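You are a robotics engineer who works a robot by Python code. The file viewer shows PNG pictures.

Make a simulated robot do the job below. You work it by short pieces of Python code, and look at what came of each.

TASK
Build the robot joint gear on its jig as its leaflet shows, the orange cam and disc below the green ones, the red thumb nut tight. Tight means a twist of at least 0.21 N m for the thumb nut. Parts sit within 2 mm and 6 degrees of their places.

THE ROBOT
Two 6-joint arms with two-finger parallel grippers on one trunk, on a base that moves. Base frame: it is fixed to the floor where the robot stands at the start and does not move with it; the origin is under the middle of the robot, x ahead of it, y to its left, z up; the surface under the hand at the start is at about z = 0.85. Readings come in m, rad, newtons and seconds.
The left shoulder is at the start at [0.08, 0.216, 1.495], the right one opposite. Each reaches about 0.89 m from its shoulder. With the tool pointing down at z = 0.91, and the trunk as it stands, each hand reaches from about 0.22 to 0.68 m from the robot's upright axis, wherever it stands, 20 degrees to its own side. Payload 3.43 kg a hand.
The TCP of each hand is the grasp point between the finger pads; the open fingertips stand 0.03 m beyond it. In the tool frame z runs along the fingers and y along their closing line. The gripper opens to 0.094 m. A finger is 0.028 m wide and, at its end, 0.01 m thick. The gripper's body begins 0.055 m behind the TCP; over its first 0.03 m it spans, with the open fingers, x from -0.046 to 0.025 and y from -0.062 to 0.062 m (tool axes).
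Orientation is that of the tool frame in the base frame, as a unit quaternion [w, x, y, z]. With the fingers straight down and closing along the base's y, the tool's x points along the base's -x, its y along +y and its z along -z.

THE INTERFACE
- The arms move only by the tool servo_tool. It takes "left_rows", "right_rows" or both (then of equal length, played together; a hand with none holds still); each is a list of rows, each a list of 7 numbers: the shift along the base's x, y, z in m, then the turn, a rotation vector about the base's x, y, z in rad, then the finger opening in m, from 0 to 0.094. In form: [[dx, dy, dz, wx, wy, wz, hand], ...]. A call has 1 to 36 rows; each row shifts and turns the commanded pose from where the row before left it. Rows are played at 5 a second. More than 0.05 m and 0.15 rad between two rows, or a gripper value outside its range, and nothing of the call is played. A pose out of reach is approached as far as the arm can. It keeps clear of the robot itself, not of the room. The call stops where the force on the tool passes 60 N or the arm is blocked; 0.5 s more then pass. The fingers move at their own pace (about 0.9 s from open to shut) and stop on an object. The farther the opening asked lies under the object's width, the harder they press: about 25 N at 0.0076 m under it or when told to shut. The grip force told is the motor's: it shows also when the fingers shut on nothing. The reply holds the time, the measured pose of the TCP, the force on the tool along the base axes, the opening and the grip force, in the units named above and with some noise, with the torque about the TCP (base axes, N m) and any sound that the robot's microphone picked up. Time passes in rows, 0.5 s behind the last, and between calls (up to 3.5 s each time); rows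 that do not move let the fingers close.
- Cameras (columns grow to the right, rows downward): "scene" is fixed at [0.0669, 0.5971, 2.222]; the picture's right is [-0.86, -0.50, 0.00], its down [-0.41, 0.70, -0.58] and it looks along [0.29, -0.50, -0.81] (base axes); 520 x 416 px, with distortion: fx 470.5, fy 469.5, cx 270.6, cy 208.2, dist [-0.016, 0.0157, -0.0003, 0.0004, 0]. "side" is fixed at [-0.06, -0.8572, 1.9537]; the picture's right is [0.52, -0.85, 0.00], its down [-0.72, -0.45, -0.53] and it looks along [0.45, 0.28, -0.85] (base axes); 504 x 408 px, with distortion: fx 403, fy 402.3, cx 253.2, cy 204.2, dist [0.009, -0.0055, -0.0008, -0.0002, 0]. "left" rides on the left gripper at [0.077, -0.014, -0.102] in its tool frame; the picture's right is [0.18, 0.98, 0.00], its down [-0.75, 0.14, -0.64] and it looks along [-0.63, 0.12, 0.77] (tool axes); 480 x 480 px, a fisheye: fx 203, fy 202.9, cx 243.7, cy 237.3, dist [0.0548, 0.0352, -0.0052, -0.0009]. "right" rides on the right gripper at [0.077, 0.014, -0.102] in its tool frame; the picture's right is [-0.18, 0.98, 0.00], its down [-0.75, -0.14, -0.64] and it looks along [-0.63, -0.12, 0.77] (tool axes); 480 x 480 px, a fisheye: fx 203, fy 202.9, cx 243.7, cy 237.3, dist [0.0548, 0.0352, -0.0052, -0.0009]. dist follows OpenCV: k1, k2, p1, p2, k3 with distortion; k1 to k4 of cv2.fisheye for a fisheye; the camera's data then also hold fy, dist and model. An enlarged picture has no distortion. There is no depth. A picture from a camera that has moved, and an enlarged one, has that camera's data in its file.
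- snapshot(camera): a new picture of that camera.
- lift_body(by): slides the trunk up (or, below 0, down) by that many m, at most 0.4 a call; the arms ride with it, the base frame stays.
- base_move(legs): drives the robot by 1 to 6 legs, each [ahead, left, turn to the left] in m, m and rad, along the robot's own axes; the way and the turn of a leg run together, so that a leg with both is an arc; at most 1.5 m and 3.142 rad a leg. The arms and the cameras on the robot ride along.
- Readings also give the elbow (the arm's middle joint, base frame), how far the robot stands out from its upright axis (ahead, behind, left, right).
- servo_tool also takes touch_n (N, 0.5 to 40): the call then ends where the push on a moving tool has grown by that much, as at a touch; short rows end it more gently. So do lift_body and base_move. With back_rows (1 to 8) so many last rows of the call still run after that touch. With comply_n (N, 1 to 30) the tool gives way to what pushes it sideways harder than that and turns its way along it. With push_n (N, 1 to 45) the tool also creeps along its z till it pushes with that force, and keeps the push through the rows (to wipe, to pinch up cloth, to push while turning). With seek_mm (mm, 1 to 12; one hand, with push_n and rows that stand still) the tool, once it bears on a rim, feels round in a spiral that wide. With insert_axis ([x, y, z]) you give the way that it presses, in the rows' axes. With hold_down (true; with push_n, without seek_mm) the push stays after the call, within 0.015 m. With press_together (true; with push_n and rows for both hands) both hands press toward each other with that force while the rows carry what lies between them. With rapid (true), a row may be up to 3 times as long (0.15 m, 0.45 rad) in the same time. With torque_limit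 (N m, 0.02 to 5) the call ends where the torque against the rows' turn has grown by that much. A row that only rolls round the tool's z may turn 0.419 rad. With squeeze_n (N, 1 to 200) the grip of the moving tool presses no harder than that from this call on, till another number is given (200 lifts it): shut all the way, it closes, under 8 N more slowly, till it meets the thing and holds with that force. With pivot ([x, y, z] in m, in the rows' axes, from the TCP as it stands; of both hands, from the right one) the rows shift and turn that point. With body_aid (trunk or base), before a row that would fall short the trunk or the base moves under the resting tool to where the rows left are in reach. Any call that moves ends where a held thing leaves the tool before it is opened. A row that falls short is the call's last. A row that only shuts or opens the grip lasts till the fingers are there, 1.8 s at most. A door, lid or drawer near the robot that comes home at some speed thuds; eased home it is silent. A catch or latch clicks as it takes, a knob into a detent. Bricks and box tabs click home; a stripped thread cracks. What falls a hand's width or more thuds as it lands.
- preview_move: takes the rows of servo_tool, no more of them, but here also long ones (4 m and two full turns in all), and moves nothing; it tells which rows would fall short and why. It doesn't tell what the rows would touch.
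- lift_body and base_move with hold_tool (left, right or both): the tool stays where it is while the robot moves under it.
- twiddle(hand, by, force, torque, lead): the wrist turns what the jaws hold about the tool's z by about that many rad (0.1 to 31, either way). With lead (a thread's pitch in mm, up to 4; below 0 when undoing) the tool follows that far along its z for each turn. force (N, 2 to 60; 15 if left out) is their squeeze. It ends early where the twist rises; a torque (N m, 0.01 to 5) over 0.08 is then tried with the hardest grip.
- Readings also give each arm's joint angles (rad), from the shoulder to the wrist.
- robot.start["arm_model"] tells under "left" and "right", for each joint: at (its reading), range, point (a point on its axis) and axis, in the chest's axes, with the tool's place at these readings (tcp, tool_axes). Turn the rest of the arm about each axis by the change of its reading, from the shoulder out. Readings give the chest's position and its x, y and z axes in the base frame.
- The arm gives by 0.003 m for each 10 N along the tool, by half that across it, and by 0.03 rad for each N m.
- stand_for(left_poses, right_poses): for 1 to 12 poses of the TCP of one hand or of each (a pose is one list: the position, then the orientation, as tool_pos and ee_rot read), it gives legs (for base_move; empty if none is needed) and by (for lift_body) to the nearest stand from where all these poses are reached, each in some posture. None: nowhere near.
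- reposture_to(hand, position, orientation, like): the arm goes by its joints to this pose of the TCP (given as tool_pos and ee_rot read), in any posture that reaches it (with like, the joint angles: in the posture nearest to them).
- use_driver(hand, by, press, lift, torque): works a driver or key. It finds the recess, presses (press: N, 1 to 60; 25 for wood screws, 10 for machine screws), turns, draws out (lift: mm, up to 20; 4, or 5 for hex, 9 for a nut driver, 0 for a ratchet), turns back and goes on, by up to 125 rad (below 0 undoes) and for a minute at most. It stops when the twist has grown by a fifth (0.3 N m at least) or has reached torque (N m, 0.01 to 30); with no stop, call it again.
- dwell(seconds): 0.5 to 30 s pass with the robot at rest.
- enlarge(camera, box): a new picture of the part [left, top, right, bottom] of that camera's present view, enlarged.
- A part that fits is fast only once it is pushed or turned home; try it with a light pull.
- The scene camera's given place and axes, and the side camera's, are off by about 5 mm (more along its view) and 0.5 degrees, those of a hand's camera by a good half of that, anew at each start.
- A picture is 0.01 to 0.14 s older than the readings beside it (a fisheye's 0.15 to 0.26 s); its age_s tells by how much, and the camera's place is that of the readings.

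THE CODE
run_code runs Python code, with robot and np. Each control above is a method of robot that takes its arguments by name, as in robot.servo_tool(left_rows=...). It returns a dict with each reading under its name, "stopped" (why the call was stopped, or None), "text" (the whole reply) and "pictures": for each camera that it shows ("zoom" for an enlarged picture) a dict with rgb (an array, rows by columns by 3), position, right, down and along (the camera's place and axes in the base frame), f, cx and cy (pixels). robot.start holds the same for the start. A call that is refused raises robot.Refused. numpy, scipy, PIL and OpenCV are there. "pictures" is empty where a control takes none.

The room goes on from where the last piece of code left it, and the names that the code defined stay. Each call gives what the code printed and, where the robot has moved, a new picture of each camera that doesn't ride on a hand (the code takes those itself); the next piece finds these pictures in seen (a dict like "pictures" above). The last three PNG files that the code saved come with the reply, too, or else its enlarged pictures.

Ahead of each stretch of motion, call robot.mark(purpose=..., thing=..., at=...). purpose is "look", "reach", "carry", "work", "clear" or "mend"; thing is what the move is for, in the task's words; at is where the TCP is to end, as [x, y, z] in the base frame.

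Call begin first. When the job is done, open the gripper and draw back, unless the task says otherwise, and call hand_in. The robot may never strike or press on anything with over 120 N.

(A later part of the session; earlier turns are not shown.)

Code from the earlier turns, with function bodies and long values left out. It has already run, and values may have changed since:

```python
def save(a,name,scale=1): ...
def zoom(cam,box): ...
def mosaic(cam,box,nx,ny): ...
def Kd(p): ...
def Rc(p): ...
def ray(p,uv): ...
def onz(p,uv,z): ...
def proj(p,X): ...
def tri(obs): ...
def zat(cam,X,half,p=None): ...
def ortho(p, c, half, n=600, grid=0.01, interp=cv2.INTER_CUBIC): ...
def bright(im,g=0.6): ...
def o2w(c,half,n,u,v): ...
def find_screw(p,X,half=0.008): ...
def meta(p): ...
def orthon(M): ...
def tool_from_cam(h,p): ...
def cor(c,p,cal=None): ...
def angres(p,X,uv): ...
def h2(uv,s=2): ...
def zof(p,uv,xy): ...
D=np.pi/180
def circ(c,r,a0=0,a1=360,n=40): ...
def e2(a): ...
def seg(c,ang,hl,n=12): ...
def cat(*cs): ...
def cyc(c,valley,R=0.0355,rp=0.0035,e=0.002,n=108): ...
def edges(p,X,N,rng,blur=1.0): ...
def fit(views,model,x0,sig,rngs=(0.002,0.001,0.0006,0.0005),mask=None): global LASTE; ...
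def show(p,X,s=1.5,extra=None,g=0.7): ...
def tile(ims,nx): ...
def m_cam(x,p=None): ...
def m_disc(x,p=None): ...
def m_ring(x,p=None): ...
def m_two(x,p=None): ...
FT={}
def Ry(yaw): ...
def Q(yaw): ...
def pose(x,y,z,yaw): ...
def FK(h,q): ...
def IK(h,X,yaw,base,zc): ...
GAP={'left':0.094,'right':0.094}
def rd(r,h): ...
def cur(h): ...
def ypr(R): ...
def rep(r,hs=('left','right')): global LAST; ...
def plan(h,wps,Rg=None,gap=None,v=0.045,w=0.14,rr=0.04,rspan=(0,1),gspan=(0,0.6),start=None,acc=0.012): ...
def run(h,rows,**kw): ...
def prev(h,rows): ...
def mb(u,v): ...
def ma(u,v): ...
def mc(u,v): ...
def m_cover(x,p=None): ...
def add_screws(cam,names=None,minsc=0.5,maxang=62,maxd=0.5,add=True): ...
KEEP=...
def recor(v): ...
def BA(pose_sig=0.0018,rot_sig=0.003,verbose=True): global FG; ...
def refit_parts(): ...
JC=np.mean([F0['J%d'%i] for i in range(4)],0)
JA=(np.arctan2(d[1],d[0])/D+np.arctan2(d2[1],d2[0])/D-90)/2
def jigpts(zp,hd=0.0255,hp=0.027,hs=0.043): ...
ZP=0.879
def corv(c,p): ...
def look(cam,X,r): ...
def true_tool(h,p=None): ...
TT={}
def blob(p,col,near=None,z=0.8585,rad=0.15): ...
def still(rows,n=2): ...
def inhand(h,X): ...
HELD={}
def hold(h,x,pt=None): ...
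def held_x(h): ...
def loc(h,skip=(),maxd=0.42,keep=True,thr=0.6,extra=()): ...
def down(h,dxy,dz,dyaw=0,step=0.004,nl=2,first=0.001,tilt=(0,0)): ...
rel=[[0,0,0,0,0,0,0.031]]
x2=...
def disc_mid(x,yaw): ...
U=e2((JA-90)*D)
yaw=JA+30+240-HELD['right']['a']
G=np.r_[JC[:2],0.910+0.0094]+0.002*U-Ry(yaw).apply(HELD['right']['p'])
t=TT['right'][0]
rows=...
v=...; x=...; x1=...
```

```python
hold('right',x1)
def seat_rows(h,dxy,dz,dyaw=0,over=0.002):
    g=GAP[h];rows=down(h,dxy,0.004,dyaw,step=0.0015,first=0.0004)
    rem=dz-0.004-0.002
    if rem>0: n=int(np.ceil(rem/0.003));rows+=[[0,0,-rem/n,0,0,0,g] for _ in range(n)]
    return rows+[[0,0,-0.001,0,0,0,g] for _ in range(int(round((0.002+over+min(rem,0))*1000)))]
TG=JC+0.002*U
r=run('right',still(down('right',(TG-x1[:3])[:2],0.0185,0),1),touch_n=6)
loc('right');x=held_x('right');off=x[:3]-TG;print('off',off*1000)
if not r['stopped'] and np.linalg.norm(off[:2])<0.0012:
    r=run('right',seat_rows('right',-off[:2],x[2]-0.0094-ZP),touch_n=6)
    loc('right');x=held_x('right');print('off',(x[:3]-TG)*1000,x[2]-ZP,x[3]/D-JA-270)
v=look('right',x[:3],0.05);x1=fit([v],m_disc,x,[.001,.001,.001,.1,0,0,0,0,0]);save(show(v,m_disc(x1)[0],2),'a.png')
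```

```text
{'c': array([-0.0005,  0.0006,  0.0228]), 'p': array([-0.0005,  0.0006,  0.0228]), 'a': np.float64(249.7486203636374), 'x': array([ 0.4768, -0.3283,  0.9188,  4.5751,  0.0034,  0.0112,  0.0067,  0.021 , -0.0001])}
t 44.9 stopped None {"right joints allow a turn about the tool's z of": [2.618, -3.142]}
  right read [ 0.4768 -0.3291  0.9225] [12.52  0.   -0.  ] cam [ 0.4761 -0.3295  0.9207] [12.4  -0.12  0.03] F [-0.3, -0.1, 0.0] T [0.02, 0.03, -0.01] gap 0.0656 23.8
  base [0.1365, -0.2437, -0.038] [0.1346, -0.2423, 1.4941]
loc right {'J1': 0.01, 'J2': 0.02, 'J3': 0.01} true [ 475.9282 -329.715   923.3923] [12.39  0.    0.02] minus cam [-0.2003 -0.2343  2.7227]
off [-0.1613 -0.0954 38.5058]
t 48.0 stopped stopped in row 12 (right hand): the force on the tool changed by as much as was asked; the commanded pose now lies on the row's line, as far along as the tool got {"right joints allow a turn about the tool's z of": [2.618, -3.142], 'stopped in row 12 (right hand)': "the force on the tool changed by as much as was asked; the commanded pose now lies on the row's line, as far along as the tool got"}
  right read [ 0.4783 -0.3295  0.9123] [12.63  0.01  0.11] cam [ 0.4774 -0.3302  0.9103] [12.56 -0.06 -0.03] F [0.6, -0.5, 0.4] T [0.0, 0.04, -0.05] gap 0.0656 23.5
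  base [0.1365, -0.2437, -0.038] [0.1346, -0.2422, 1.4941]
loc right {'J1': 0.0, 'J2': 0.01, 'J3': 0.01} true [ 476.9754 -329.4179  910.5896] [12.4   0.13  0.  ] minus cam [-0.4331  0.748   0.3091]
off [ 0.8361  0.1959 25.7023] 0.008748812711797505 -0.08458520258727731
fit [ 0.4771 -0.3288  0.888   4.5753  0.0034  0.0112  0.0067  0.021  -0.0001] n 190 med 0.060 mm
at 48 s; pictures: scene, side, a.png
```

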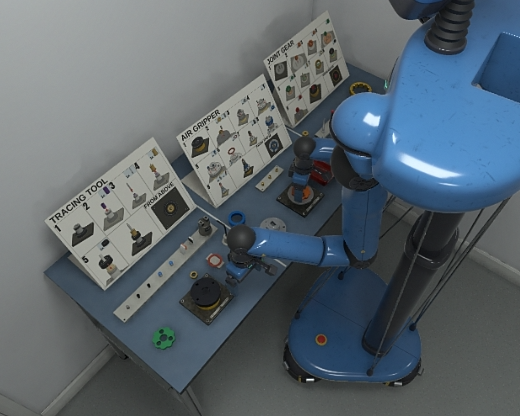

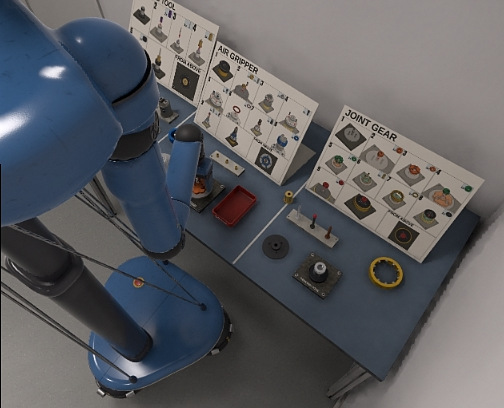

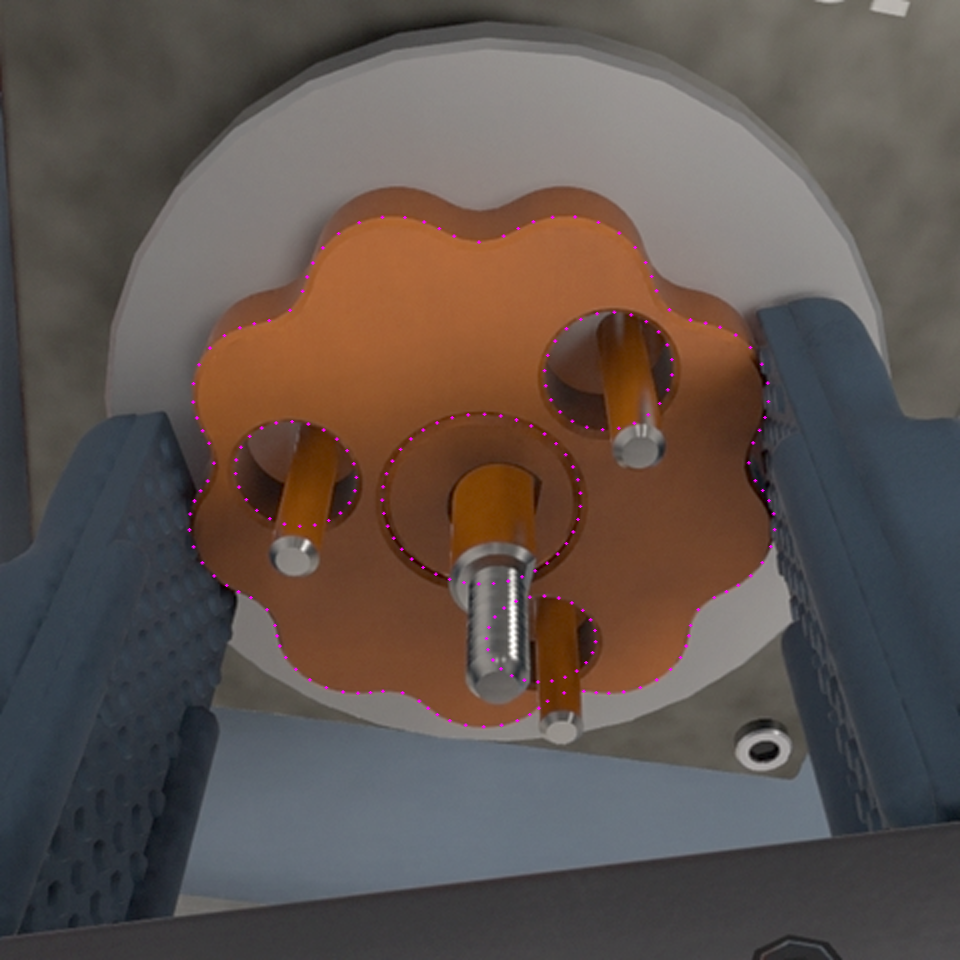

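```python
def run2(L,R,**kw):
    n=max(len(L),len(R));L=still(L,n-len(L));R=still(R,n-len(R))
    t=robot.preview_move(left_rows=L,right_rows=R)['text'];print(n,t)
    assert 'every row' in t
    r=robot.servo_tool(left_rows=L,right_rows=R,**kw);GAP['left']=L[-1][6];GAP['right']=R[-1][6];return rep(r)
loc('left');x=FT['gcam'];v=look('left',x[:3],0.02);x=fit([v]+[recor(w) for w in KEEP['gcam']],m_cam,x,[.003,.003,.003,.1,0,0,0,0]);FT['gcam']=x;print(x[3]/D)
save(show(v,m_cam(x)[0],1.5),'a.png')
YG=JA-90;yaw=YG-((JA+90)-x[3]/D);G=np.r_[x[:2],0.897]+0.0093*e2(yaw*D);print(yaw,G)
t=TT['right'][0]
robot.mark(purpose='clear',thing='orange disc',at=[0.53,-0.56,0.98])
robot.servo_tool(right_rows=[[-0.0006,-0.0001,0,0,0,0,0.056],[0,0,0,0,0,0,0.08]]);GAP['right']=0.08
Rr=plan('right',[t+[0,0,0.075],[0.53,-0.56,0.98]],None,start=TT['right'],rr=0.03)
Lr=still(plan('left',[[0.485,0.04,0.975],G+[0,0,0.035],G],yaw,gap=0.038,start=TT['left'],v=0.03,acc=0.008),1)
robot.mark(purpose='reach',thing='green cam',at=[*map(float,G[:2]),0.883])
r=run2(Lr,Rr);loc('left')
v=look('left',x[:3],0.03);x2=fit([v],m_cam,x,[.003,.003,0,.1,0,0,0,0]);save(show(v,m_cam(x2)[0],2),'b.png');save(robot.snapshot(camera='left')['pictures']['left']['rgb'],'c.png',2)
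```

```text
loc left {'W0': 0.01, 'W1': 0.01, 'W2': 0.01} true [ 438.1463  102.593  1000.0422] [-7.89  0.17 -0.04] minus cam [-0.9848  0.3581 -1.7526]
fit [ 0.4628 -0.0255  0.8583  2.9802  0.011  -0.002   0.0051  0.0034] n 210 med 0.045 mm
170.75581795760215
-9.244182042397853 [ 0.472 -0.027  0.897]
12 every row is in reach
t 51.5 stopped None {"left joints allow a turn about the tool's z of": [2.793, -3.142], "right joints allow a turn about the tool's z of": [3.491, -2.443]}
  left read [ 0.4719 -0.0263  0.8978] [-9.29  0.34  0.03] cam [ 0.4718 -0.0281  0.8977] [-9.27  0.36  0.07] F [1.1, -1.0, -0.5] T [0.05, 0.02, 0.02] gap 0.0375 0.2
  right read [ 0.5294 -0.5598  0.9807] [12.63  0.01  0.11] cam [ 0.5281 -0.5596  0.9789] [12.45 -0.16  0.19] F [-0.1, 0.8, -0.4] T [0.01, 0.03, -0.02] gap 0.0806 0.0
  base [0.1365, -0.2437, -0.038] [0.1348, -0.2423, 1.4941]
loc left {'W1': 0.0, 'W2': 0.0} true [472.0646 -26.744  896.9722] [-9.26  0.37  0.  ] minus cam [ 0.2525  1.3144 -0.7437]
fit [ 0.4631 -0.0254  0.8583  2.9643  0.011  -0.002   0.0051  0.0034] n 89 med 0.047 mm
at 51 s; pictures: scene, side, a.png, b.png, c.png
```

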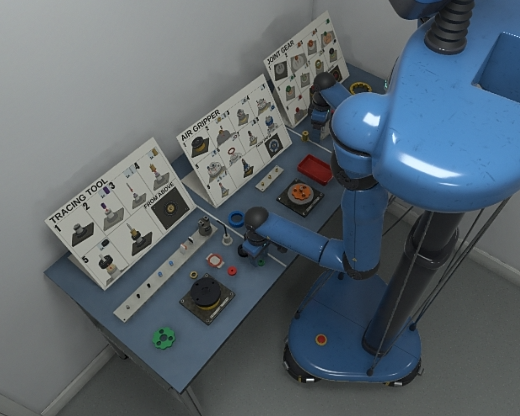

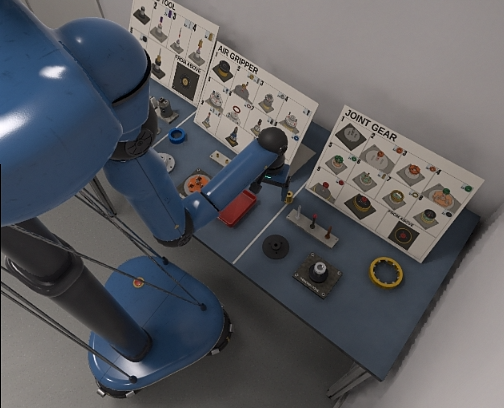

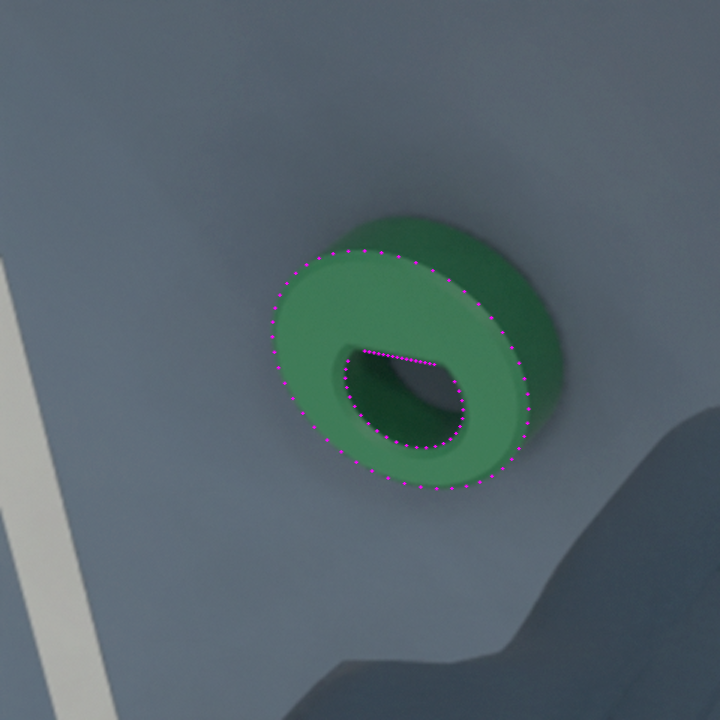

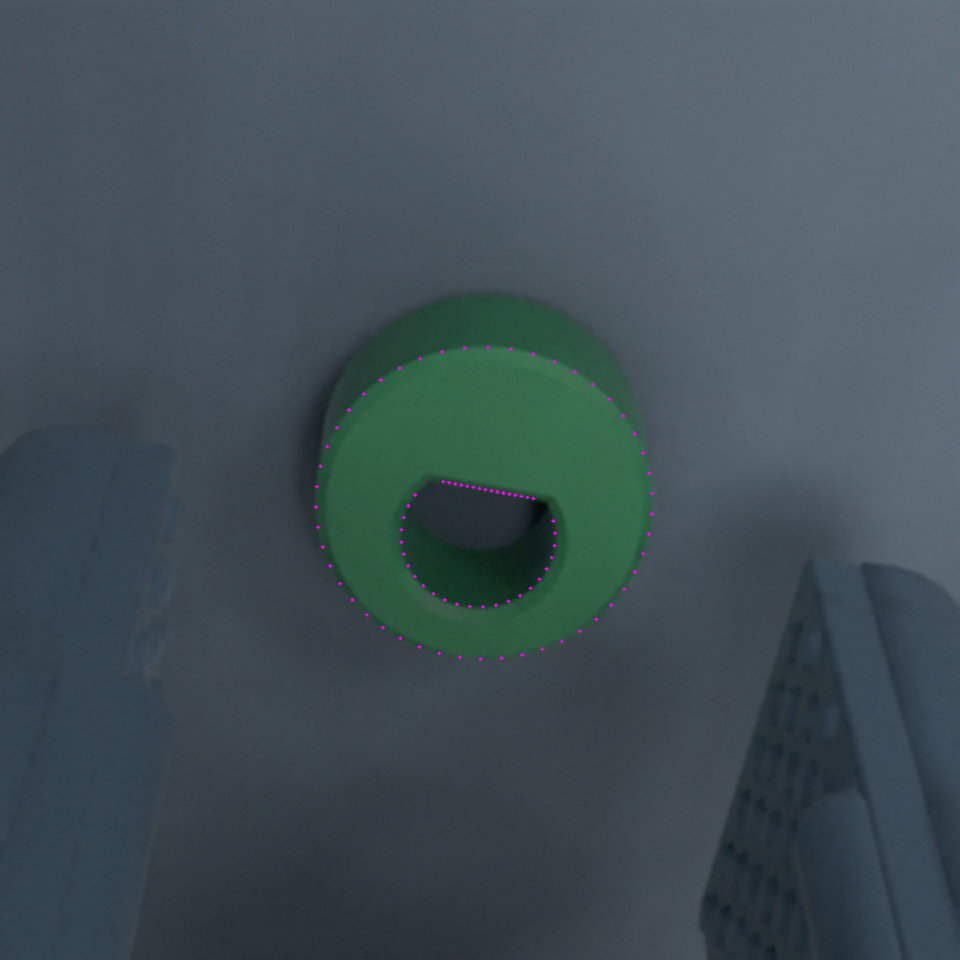

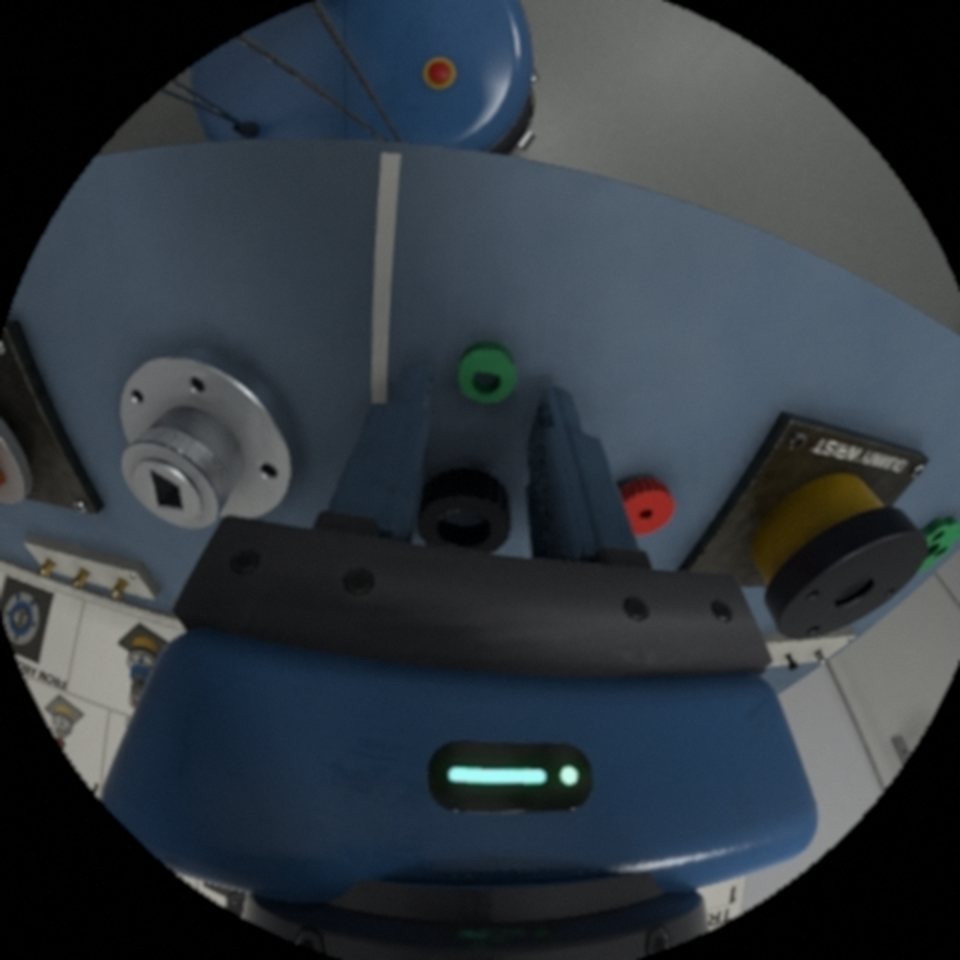

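```python
x=x2;G=np.r_[x[:2],0.8818]+0.0092*e2(yaw*D)
rows=plan('left',[G+[0,0,0.006],G],yaw,start=TT['left'],v=0.008,acc=0.004)
r=run('left',still(rows,1));loc('left')
v=look('left',x[:3],0.025);x=fit([v],m_cam,x,[.003,.003,0,.1,0,0,0,0]);c=inhand('left',x[:3]);print(c)
if 0.0086<c[0]<0.0098 and abs(c[1])<0.0015:
    r=run('left',[[0,0,0,0,0,0,0.012]]*2);loc('left')
    v=look('left',x[:3],0.025);x=fit([v],m_cam,x,[.003,.003,0,.1,0,0,0,0]);hold('left',x,x[:3]+x[5]*e2(x[3]))
    fit([v],m_cam,x,[.003,.003,0.003,.1,0,0,0,0])
save(show(v,m_cam(x)[0],2),'b.png')
```

```text
t 52.5 stopped None {"left joints allow a turn about the tool's z of": [2.793, -3.142]}
  left read [ 0.4733 -0.0265  0.8821] [-9.29 -0.33 -0.14] cam [ 0.473  -0.026   0.8831] [-9.23 -0.41 -0.17] F [-0.4, 0.3, 0.1] T [0.0, 0.04, -0.03] gap 0.0375 0.1
  base [0.1365, -0.2437, -0.038] [0.1348, -0.2422, 1.4941]
loc left {'W1': 0.0} true [472.6997 -25.8325 883.0799] [-9.23 -0.4  -0.16] minus cam [-0.2738  0.1988  0.0237]
fit [ 0.4633 -0.0248  0.8583  2.962   0.011  -0.002   0.0051  0.0034] n 84 med 0.040 mm
[ 0.0097 -0.0005  0.0247]
t 53.5 stopped None {'left_mean force': [0.04, 0.02, 0.13], 'right_mean force': [-0.12, 0.1, -0.16], "left joints allow a turn about the tool's z of": [2.793, -3.142]}
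  left read [ 0.4727 -0.0267  0.8829] [-9.29 -0.33 -0.14] cam [ 0.4725 -0.0271  0.882 ] [-9.36 -0.4  -0.13] F [-0.4, -0.4, -0.4] T [0.03, -0.02, 0.03] gap 0.0207 23.1
  base [0.1365, -0.2437, -0.038] [0.1347, -0.2422, 1.4941]
loc left {'W1': 0.0} true [471.8345 -26.9033 881.8442] [-9.34 -0.39 -0.13] minus cam [-0.6234  0.237  -0.1988]
fit [ 0.4629 -0.0255  0.8583  2.9428  0.011  -0.002   0.0051  0.0034] n 85 med 0.125 mm
{'c': array([ 0.0092, -0.0001,  0.0234]), 'p': array([ 0.0073, -0.0001,  0.0235]), 'a': np.float64(177.95505323271894), 'x': array([ 0.4629, -0.0255,  0.8583,  2.9428,  0.011 , -0.002 ,  0.0051,  0.0034])}
fit [ 0.4626 -0.0256  0.8589  2.9659  0.011  -0.002   0.0051  0.0034] n 87 med 0.067 mm
at 54 s; pictures: scene, side, b.png
```

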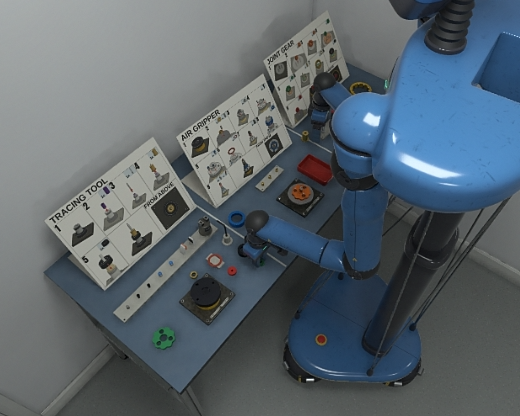

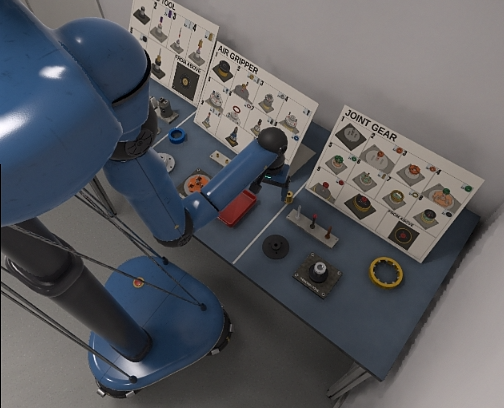

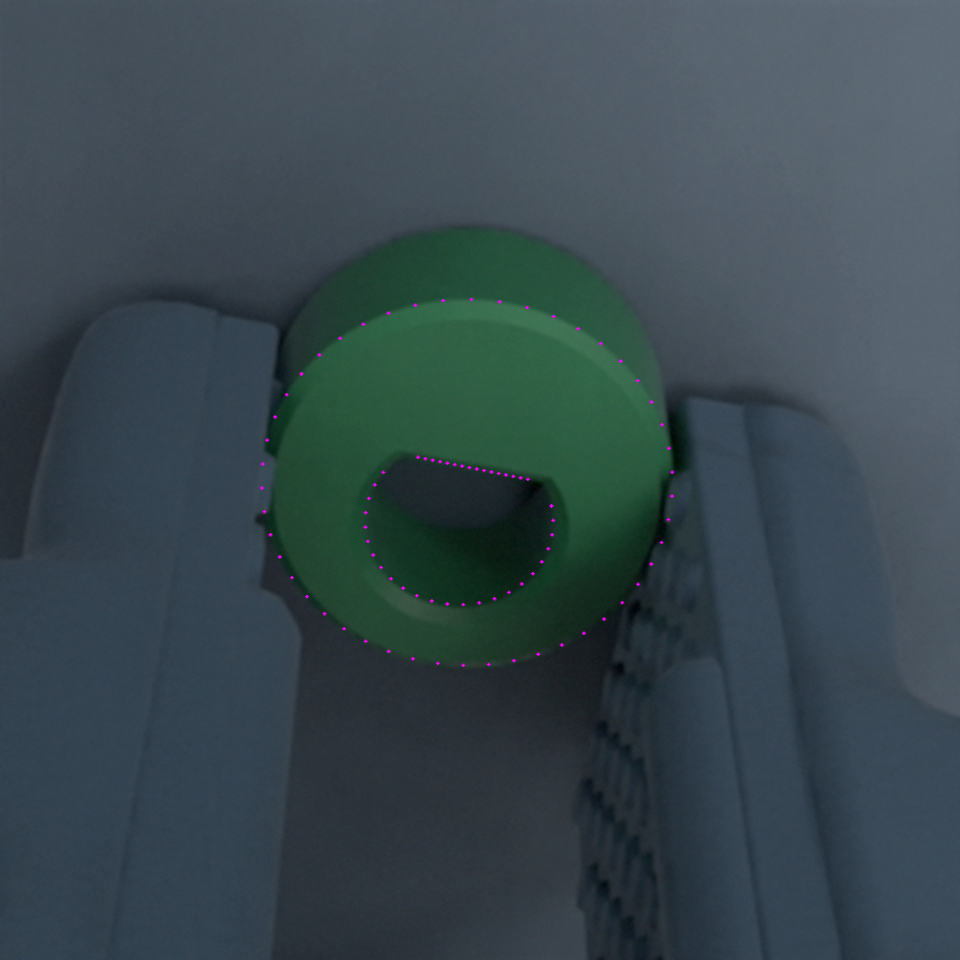

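```python
x=fit([v],m_cam,x,[.003,.003,0.003,.1,0,0,0,0]);hold('left',x,x[:3]+x[5]*e2(x[3]))
yaw=JA+90-HELD['left']['a'];G=np.r_[JC[:2],0.9245+0.0094]-Ry(yaw).apply(HELD['left']['p']);print(yaw,G)
t=TT['left'][0]
rows=still(plan('left',[t+[0,0,0.085],[0.49,-0.17,0.975],G+[0,0,0.022],G],yaw,start=TT['left'],rr=0.04,rspan=(0.05,0.92),v=0.04,acc=0.011),1)
if 'every row' in prev('left',rows):
    robot.mark(purpose='carry',thing='green cam',at=[*map(float,G[:2]),0.921])
    r=run('left',rows);loc('left');loc('right');x=held_x('left')
    v=look('left',x[:3]-[0,0,0.01],0.035);vs=[look(c,x[:3]-[0,0,0.005],0.025) for c in('side','right')]
    x1=fit([v],m_cam,x,[.001,.001,0.001,.1,0,0,0,0]);print('hole off',(x[:3]+x[5]*e2(x[3])-JC)*1000,(x1[:3]+x1[5]*e2(x1[3])-JC)*1000,x[3]/D-JA-90,x1[3]/D-JA-90)
    save(show(v,m_cam(x1)[0],2,extra=jigpts(ZP,.025,.026,.041)),'a.png')
    save(tile([show(w,cat(m_cam(x1),circ(x1[:3]-[0,0,0.0088],0.011))[0],1.6,extra=jigpts(ZP,.025,.026,.041)) for w in vs],2),'b.png')
```

```text
fit [ 0.4626 -0.0256  0.8589  2.9659  0.011  -0.002   0.0051  0.0034] n 87 med 0.067 mm
{'c': array([ 0.0095, -0.0002,  0.0229]), 'p': array([ 0.0075, -0.0002,  0.0229]), 'a': np.float64(179.27562927625283), 'x': array([ 0.4626, -0.0256,  0.8589,  2.9659,  0.011 , -0.002 ,  0.0051,  0.0034])}
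-97.04050169212074 [ 0.476  -0.3344  0.9568]
17 rows: every row is in reach
t 57.1 stopped None {"left joints allow a turn about the tool's z of": [2.094, -3.665]}
  left read [ 0.4769 -0.3334  0.9587] [-97.06   0.15   0.17] cam [ 0.4779 -0.3338  0.9591] [-96.82   0.04   0.23] F [0.2, -1.0, -0.2] T [-0.02, 0.05, 0.01] gap 0.0207 23.5
  base [0.1365, -0.2437, -0.038] [0.1347, -0.242, 1.4941]
loc left {'J1': 0.01, 'J2': 0.01, 'J3': 0.01} true [ 476.7432 -334.5827  960.387 ] [-96.95   0.01   0.24] minus cam [-1.1435 -0.7674  1.2971]
loc right {'J0': 0.02, 'J1': 0.02, 'J3': 0.03, 'T0': 0.01} true [ 528.4166 -560.1745  979.9089] [12.4   0.06  0.04] minus cam [ 0.2742 -0.7231  1.1447]
fit [ 0.4778 -0.3254  0.9367  1.4463  0.011  -0.002   0.0051  0.0034] n 85 med 0.069 mm
hole off [ 0.7656 -0.0749 75.5051] [ 0.8292 -0.4445 74.7056] 0.09467029596814314 0.630107792308209
at 57 s; pictures: scene, side, a.png, b.png
```

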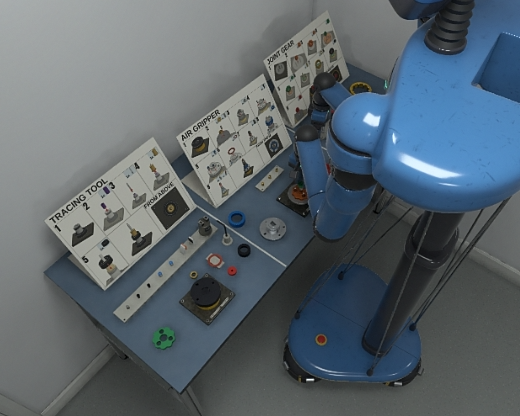

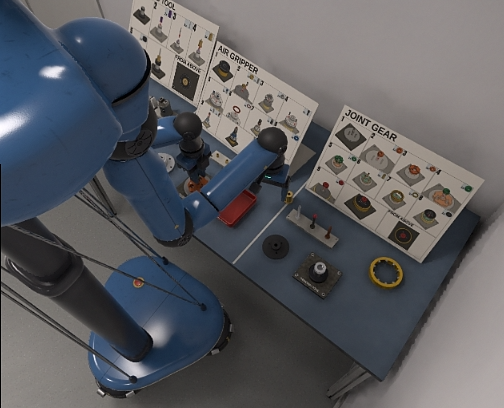

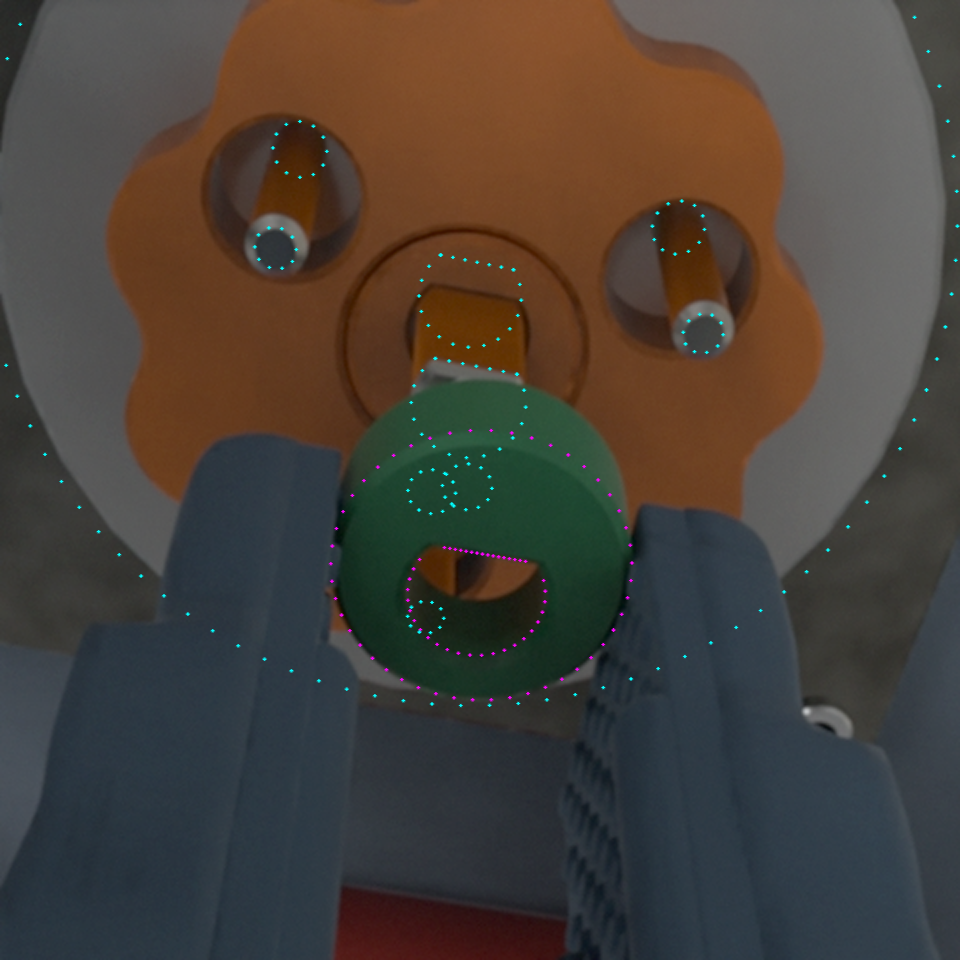

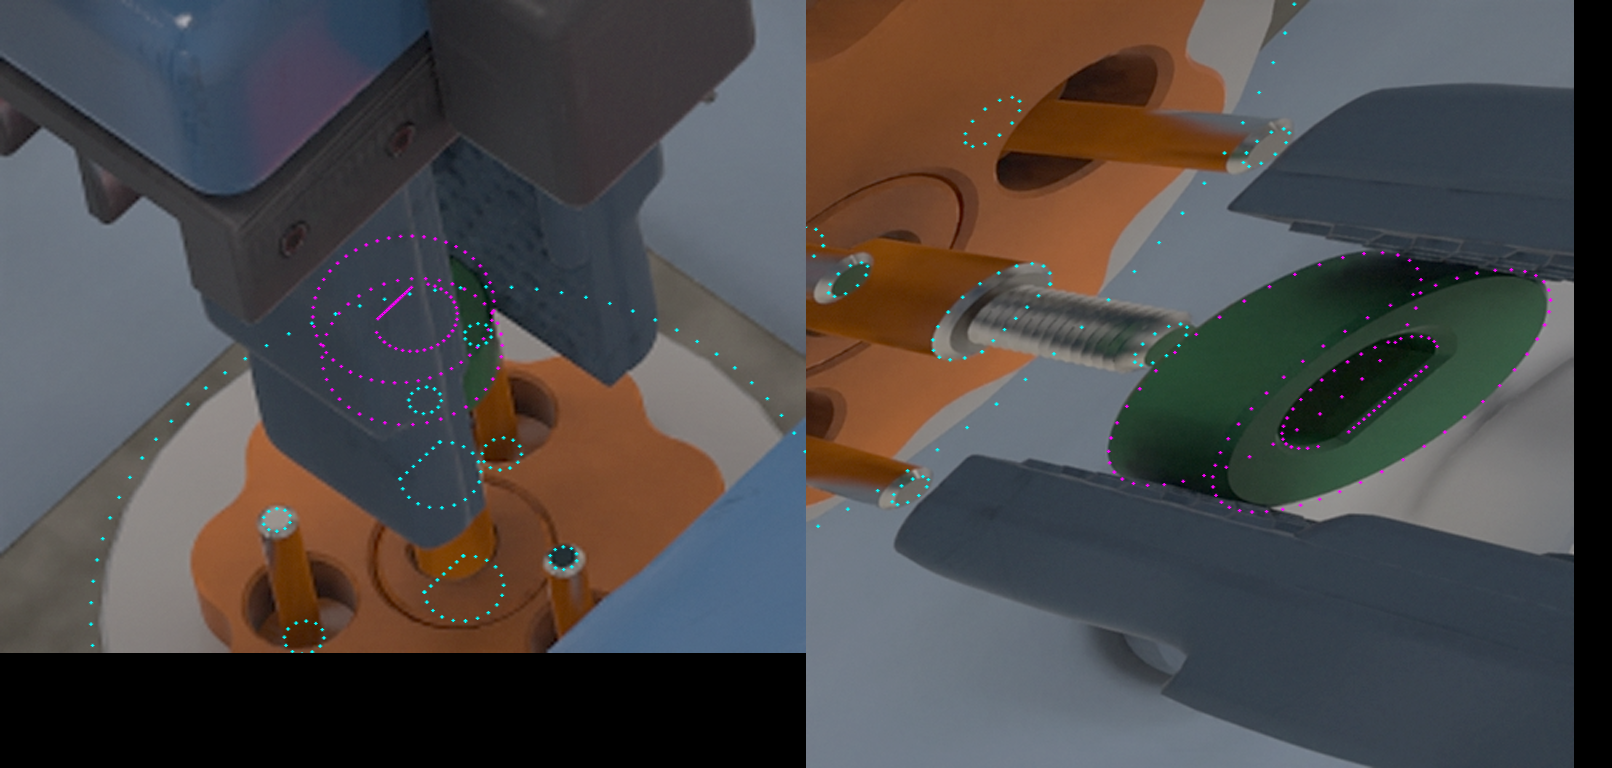

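```python
x1=fit([v,vs[1]],m_cam,x1,[.001,.001,0.001,.02,0,0,0,0],rngs=(.0012,.0008,.0006));hole=lambda x:x[:3]+x[5]*e2(x[3]);print((hole(x1)-JC)*1000,x1[3]/D-JA-90)
hold('left',x1,hole(x1));off=hole(x1)-JC+0.0002*U
r=run('left',still(down('left',-off[:2],x1[2]-0.0094-0.9065,0),1),touch_n=6)
loc('left');x=held_x('left');off=hole(x)-JC;print('off',off*1000,x[3]/D-JA-90)
if not r['stopped'] and np.linalg.norm(off[:2])<0.0012:
    r=run('left',seat_rows('left',-off[:2]*0.8,x[2]-0.0094-ZP-0.01),touch_n=6)
    loc('left');x=held_x('left');print('off',(hole(x)-JC)*1000,x[2]-ZP,x[3]/D-JA-90)
v=look('left',x[:3],0.03);save(show(v,m_cam(x)[0],2),'a.png')
```

```text
fit [ 0.4777 -0.3256  0.9365  1.4339  0.011  -0.002   0.0051  0.0034] n 166 med 0.107 mm
[ 0.7021 -0.587  74.4075] -0.07988781243979304
{'c': array([ 0.009 , -0.0002,  0.024 ]), 'p': array([ 0.007 , -0.0002,  0.024 ]), 'a': np.float64(179.1010711678449), 'x': array([ 0.4777, -0.3256,  0.9365,  1.4339,  0.011 , -0.002 ,  0.0051,  0.0034])}
t 58.9 stopped None {"left joints allow a turn about the tool's z of": [2.094, -3.665]}
  left read [ 0.4758 -0.333   0.9375] [-96.97  -0.01   0.16] cam [ 0.4764 -0.3338  0.9367] [-96.89   0.01   0.19] F [0.0, -0.5, 1.4] T [0.02, 0.01, 0.01] gap 0.0207 23.1
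  base [0.1365, -0.2437, -0.038] [0.1347, -0.2424, 1.4942]
loc left {'J1': 0.0, 'J2': 0.0, 'J3': 0.0} true [ 475.6951 -333.4448  937.5694] [-96.89   0.01   0.21] minus cam [-0.7531  0.3394  0.8289]
off [-0.3513  0.5368 51.5844] -0.028323138464415365
t 62.3 stopped stopped in row 13 (left hand): the force on the tool changed by as much as was asked; the commanded pose now lies on the row's line, as far along as the tool got {"left joints allow a turn about the tool's z of": [2.094, -3.665], 'stopped in row 13 (left hand)': "the force on the tool changed by as much as was asked; the commanded pose now lies on the row's line, as far along as the tool got"}
  left read [ 0.4773 -0.334   0.9217] [-96.97   0.15   0.17] cam [ 0.4767 -0.3337  0.9219] [-96.86  -0.02   0.21] F [-0.1, 0.0, 1.4] T [0.04, 0.0, 0.04] gap 0.0207 22.6
  base [0.1365, -0.2437, -0.038] [0.1347, -0.2422, 1.4941]
loc left {'J1': 0.0, 'J2': 0.01, 'J3': 0.0} true [ 475.8612 -334.4117  921.5802] [-96.89   0.     0.18] minus cam [-0.8845 -0.6643 -0.3368]
off [-0.1829 -0.4414 35.591 ] 0.018637506724376474 -0.02012117546966863
at 62 s; pictures: scene, side, a.png
```

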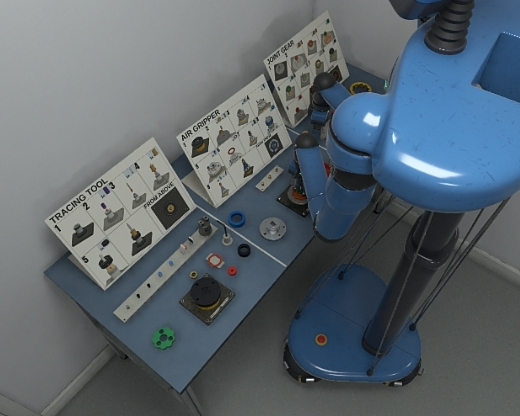

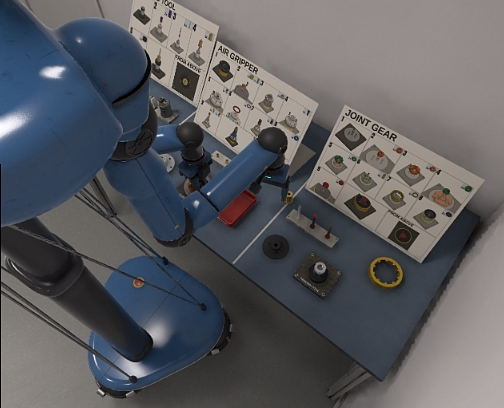

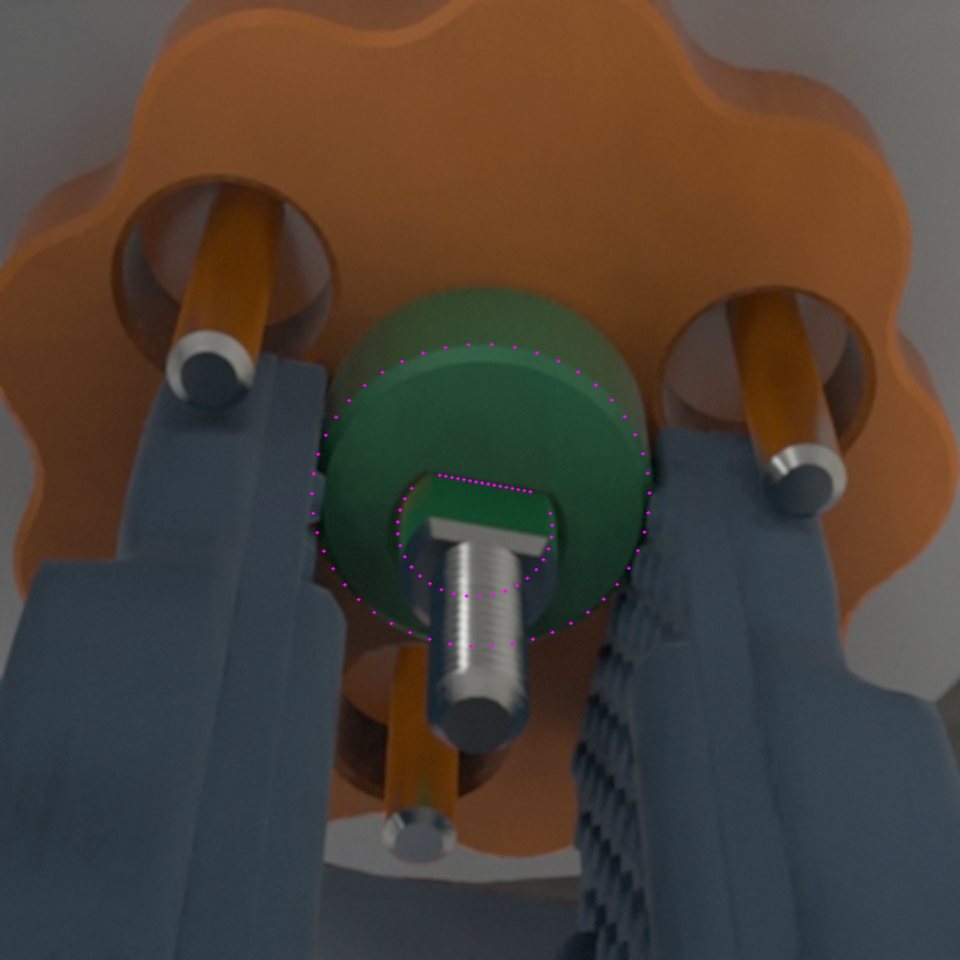

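```python
x=FT['gdisc'].copy();x[:3]=[0.5847,0.3402,0.8585];x[4:]=[0.0034,0.0112,0.0067,0.021,20*D]
v=look('scene',x[:3],0.05);x=fit([v],m_disc,x,[.003,.003,0,.1,0,0,0,0,0]);FT['gdisc']=x
t=TT['left'][0];yaw=x[3]/D-70;G=disc_mid(x,yaw);G[2]=0.896;print(yaw,G)
rel=[[0,0,0,0,0,0,0.031]];GAP['left']=0.031
rows=still(plan('left',[t+[0,0,0.07],[0.49,-0.15,0.985],[0.50,0.06,0.98],G+[0,0,0.07],G],yaw,gap=0.082,start=TT['left'],rr=0.028,rspan=(0.1,0.9),gspan=(0.5,1),v=0.045,acc=0.012),1)
print((t+np.cumsum(np.array(rows)[:,:3],0))[:6])
if 'every row' in prev('left',rel+rows):
    robot.mark(purpose='clear',thing='green cam',at=[*map(float,t+[0,0,0.05])])
    robot.servo_tool(left_rows=rel)
    robot.mark(purpose='reach',thing='green disc',at=[*map(float,G[:2]),0.882])
    r=run('left',rows);loc('left')
    v=look('left',x[:3],0.055);x2=fit([v],m_disc,x,[.003,.003,.003,.1,0,0,0,0,0]);save(show(v,m_disc(x2)[0],2),'b.png')
    save(tile([show(look(c,[*JC[:2],0.89],0.045),None,1.5) for c in('scene','side')],2),'a.png')
```

```text
fit [0.5842 0.3401 0.8585 1.4814 0.0034 0.0112 0.0067 0.021  0.3491] n 205 med 0.037 mm
width 0.06672283828660173
14.875536562042129 [0.5844 0.3394 0.896 ]
[[ 0.4759 -0.3344  0.9275]
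 [ 0.4759 -0.3344  0.9451]
 [ 0.476  -0.333   0.9744]
 [ 0.4785 -0.2994  0.9903]
 [ 0.4819 -0.2554  0.9888]
 [ 0.4853 -0.2114  0.9872]]
24 rows: every row is in reach
t 68.1 stopped None {"left joints allow a turn about the tool's z of": [2.443, -3.491]}
  left read [0.5859 0.3414 0.8952] [14.7  -0.07  0.36] cam [0.5851 0.3397 0.8945] [14.84  0.01  0.36] F [0.7, -0.8, 0.2] T [-0.03, -0.01, 0.02] gap 0.0824 0.0
  base [0.1365, -0.2437, -0.038] [0.1347, -0.2421, 1.4941]
loc left {'W3': 0.0} true [585.32   340.3169 894.2115] [14.85  0.01  0.37] minus cam [ 0.1993  0.6244 -0.2812]
fit [0.5849 0.3392 0.8571 1.482  0.0034 0.0112 0.0067 0.021  0.3491] n 212 med 0.048 mm
at 68 s; pictures: scene, side, b.png, a.png
```

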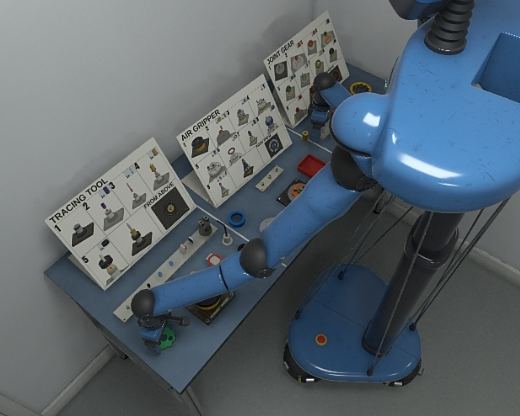

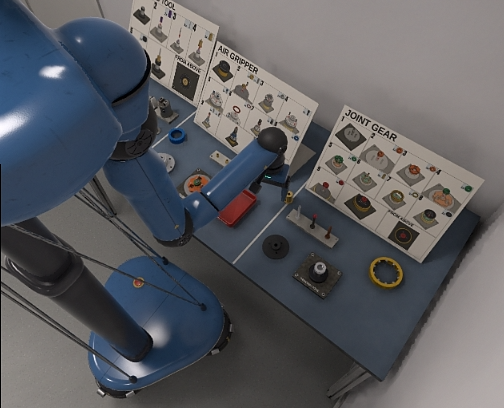

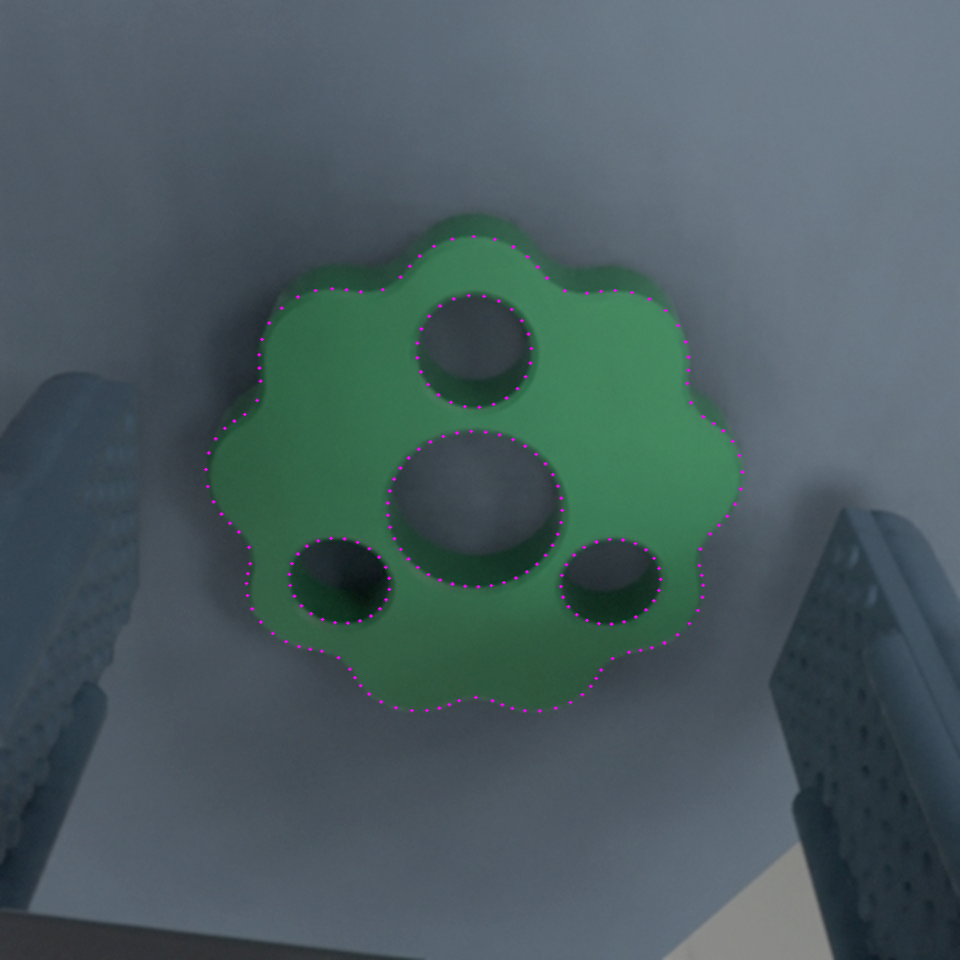

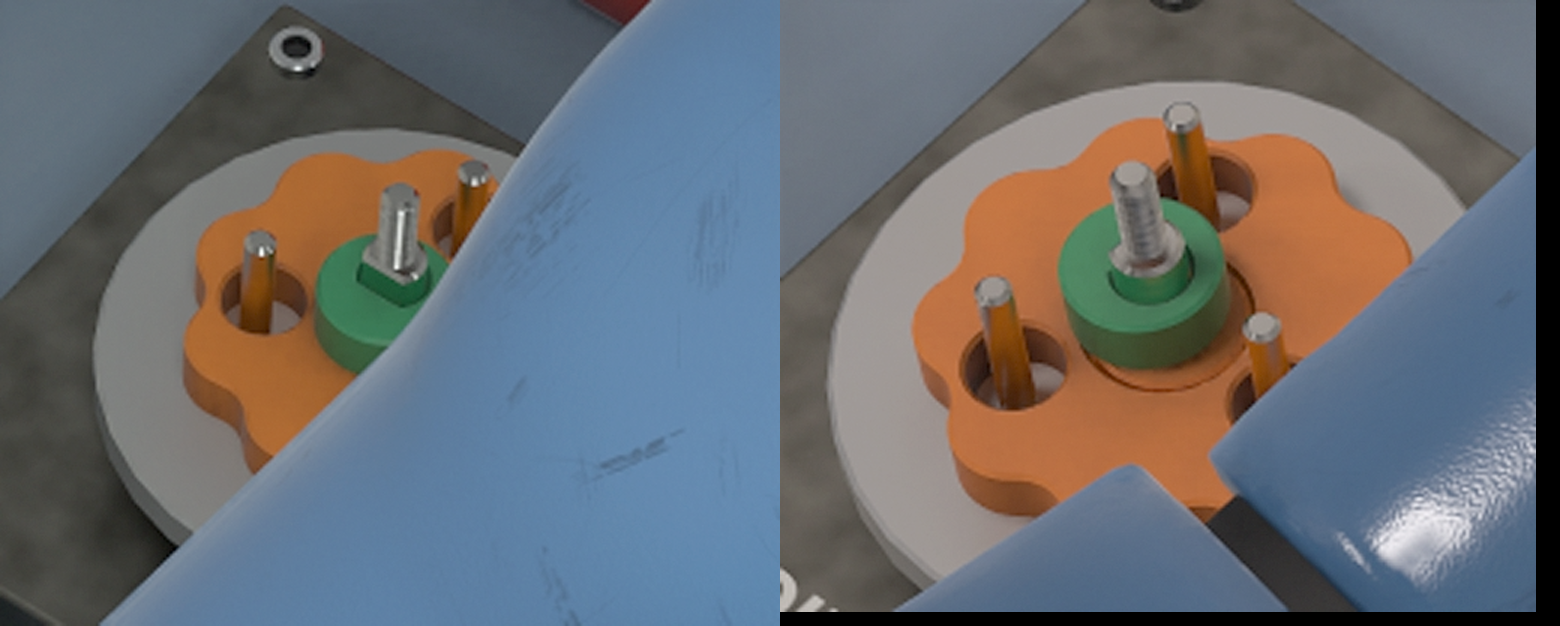

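```python
x=x2;G=disc_mid(x,yaw);G[2]=x[2]+0.0228
rows=plan('left',[G+[0,0,0.006],G],None,start=TT['left'],v=0.008,acc=0.004)
assert 'every row' in prev('left',rows)
r=run('left',still(rows,1)+[[0,0,0,0,0,0,0.056]]*2);loc('left')
v=look('left',x[:3],0.05);x=fit([v],m_disc,x,[.003,.003,.003,.1,0,0,0,0,0]);save(show(v,m_disc(x)[0],1.5),'c.png');hold('left',x)
assert 0.063<r['left_finger_gap']<0.068 and r['left_finger_force']>15
yaw=JA+30-HELD['left']['a'];TG=JC-0.002*U;G=np.r_[TG[:2],0.910+0.0094]-Ry(yaw).apply(HELD['left']['p']);print(yaw,G)
t=TT['left'][0]
rows=still(plan('left',[t+[0,0,0.09],[0.50,0.06,0.98],[0.49,-0.15,0.98],G+[0,0,0.04],G],yaw,start=(t,Ry(ypr(TT['left'][1])[0])),rr=0.035,rspan=(0.08,0.9),v=0.04,acc=0.011),1)
if 'every row' in prev('left',rows):
    robot.mark(purpose='carry',thing='green disc',at=[*map(float,G[:2]),0.921])
    r=run('left',rows);loc('left');loc('right',keep=False);x=held_x('left');print('pred',(x[:3]-TG)*1000)
    v=look('left',x[:3],0.05);vs=[look(c,x[:3],0.05) for c in('right','side')]
    x1=fit([v],m_disc,x,[.001,.001,.001,.1,0,0,0,0,0]);print('off',(x1[:3]-TG)*1000,x1[3]/D-JA-30)
    x1=fit([v]+vs,m_disc,x1,[.001,.001,.001,.1,0,0,0,0,0],rngs=(.001,.0006,.0005));print('off',(x1[:3]-TG)*1000,x1[3]/D-JA-30)
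    save(show(v,m_disc(x1)[0],2),'a.png');save(tile([show(w,m_disc(x1)[0],1.6) for w in vs],2),'b.png')
```

```text
width 0.06672791818249074
4 rows: every row is in reach
t 70.3 stopped None {'left_mean force': [0.17, 0.06, 0.0], 'right_mean force': [-0.19, 0.0, 0.21], "left joints allow a turn about the tool's z of": [2.443, -3.491]}
  left read [0.5861 0.3392 0.8812] [14.7  -0.07  0.36] cam [0.586  0.3381 0.8809] [14.81 -0.03  0.25] F [0.1, 0.2, 0.0] T [0.0, 0.01, -0.01] gap 0.0654 22.7
  base [0.1365, -0.2437, -0.038] [0.1348, -0.2421, 1.4941]
loc left {'W3': 0.0} true [585.5579 338.5746 880.1782] [14.81 -0.02  0.27] minus cam [-0.4569  0.5046 -0.7063]
fit [0.5845 0.3389 0.8578 1.4773 0.0034 0.0112 0.0067 0.021  0.3491] n 208 med 0.059 mm
{'c': array([0.0009, 0.0005, 0.0224]), 'p': array([0.0009, 0.0005, 0.0224]), 'a': np.float64(69.83023815916181), 'x': array([0.5845, 0.339 , 0.8578, 1.4773, 0.0034, 0.0112, 0.0067, 0.021 , 0.3491])}
-47.59511057502972 [ 0.4772 -0.326   0.9418]
25 rows: every row is in reach
t 75.7 stopped None {"left joints allow a turn about the tool's z of": [2.967, -2.967]}
  left read [ 0.4764 -0.3257  0.9433] [-47.29   0.01   0.26] cam [ 0.4743 -0.3263  0.9432] [-47.37  -0.04   0.15] F [-0.9, -0.1, -0.5] T [-0.01, 0.0, -0.02] gap 0.0654 22.5
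  base [0.1365, -0.2437, -0.038] [0.1347, -0.2426, 1.4941]
loc left {'J1': 0.0, 'J2': 0.01, 'J3': 0.01} true [ 475.4352 -326.1178  943.2652] [-47.26  -0.14   0.21] minus cam [1.118  0.1804 0.0493]
loc right {'J0': 0.02, 'J1': 0.01, 'J3': 0.01, 'T0': 0.01} true [ 528.3372 -559.8664  980.0218] [12.39  0.07  0.02] minus cam [0.1985 0.0444 1.4592]
pred [-1.7231 -0.0507 58.8678]
fit [ 0.4755 -0.3251  0.9206  0.3943  0.0034  0.0112  0.0067  0.021   0.3491] n 198 med 0.097 mm
off [-1.4898 -0.1978 58.5458] 0.3575311095800444
fit [ 0.4752 -0.3251  0.9209  0.3935  0.0034  0.0112  0.0067  0.021   0.3491] n 424 med 0.150 mm
off [-1.7513 -0.1248 58.8688] 0.30817849468763825
at 76 s; pictures: scene, side, c.png, a.png, b.png
```

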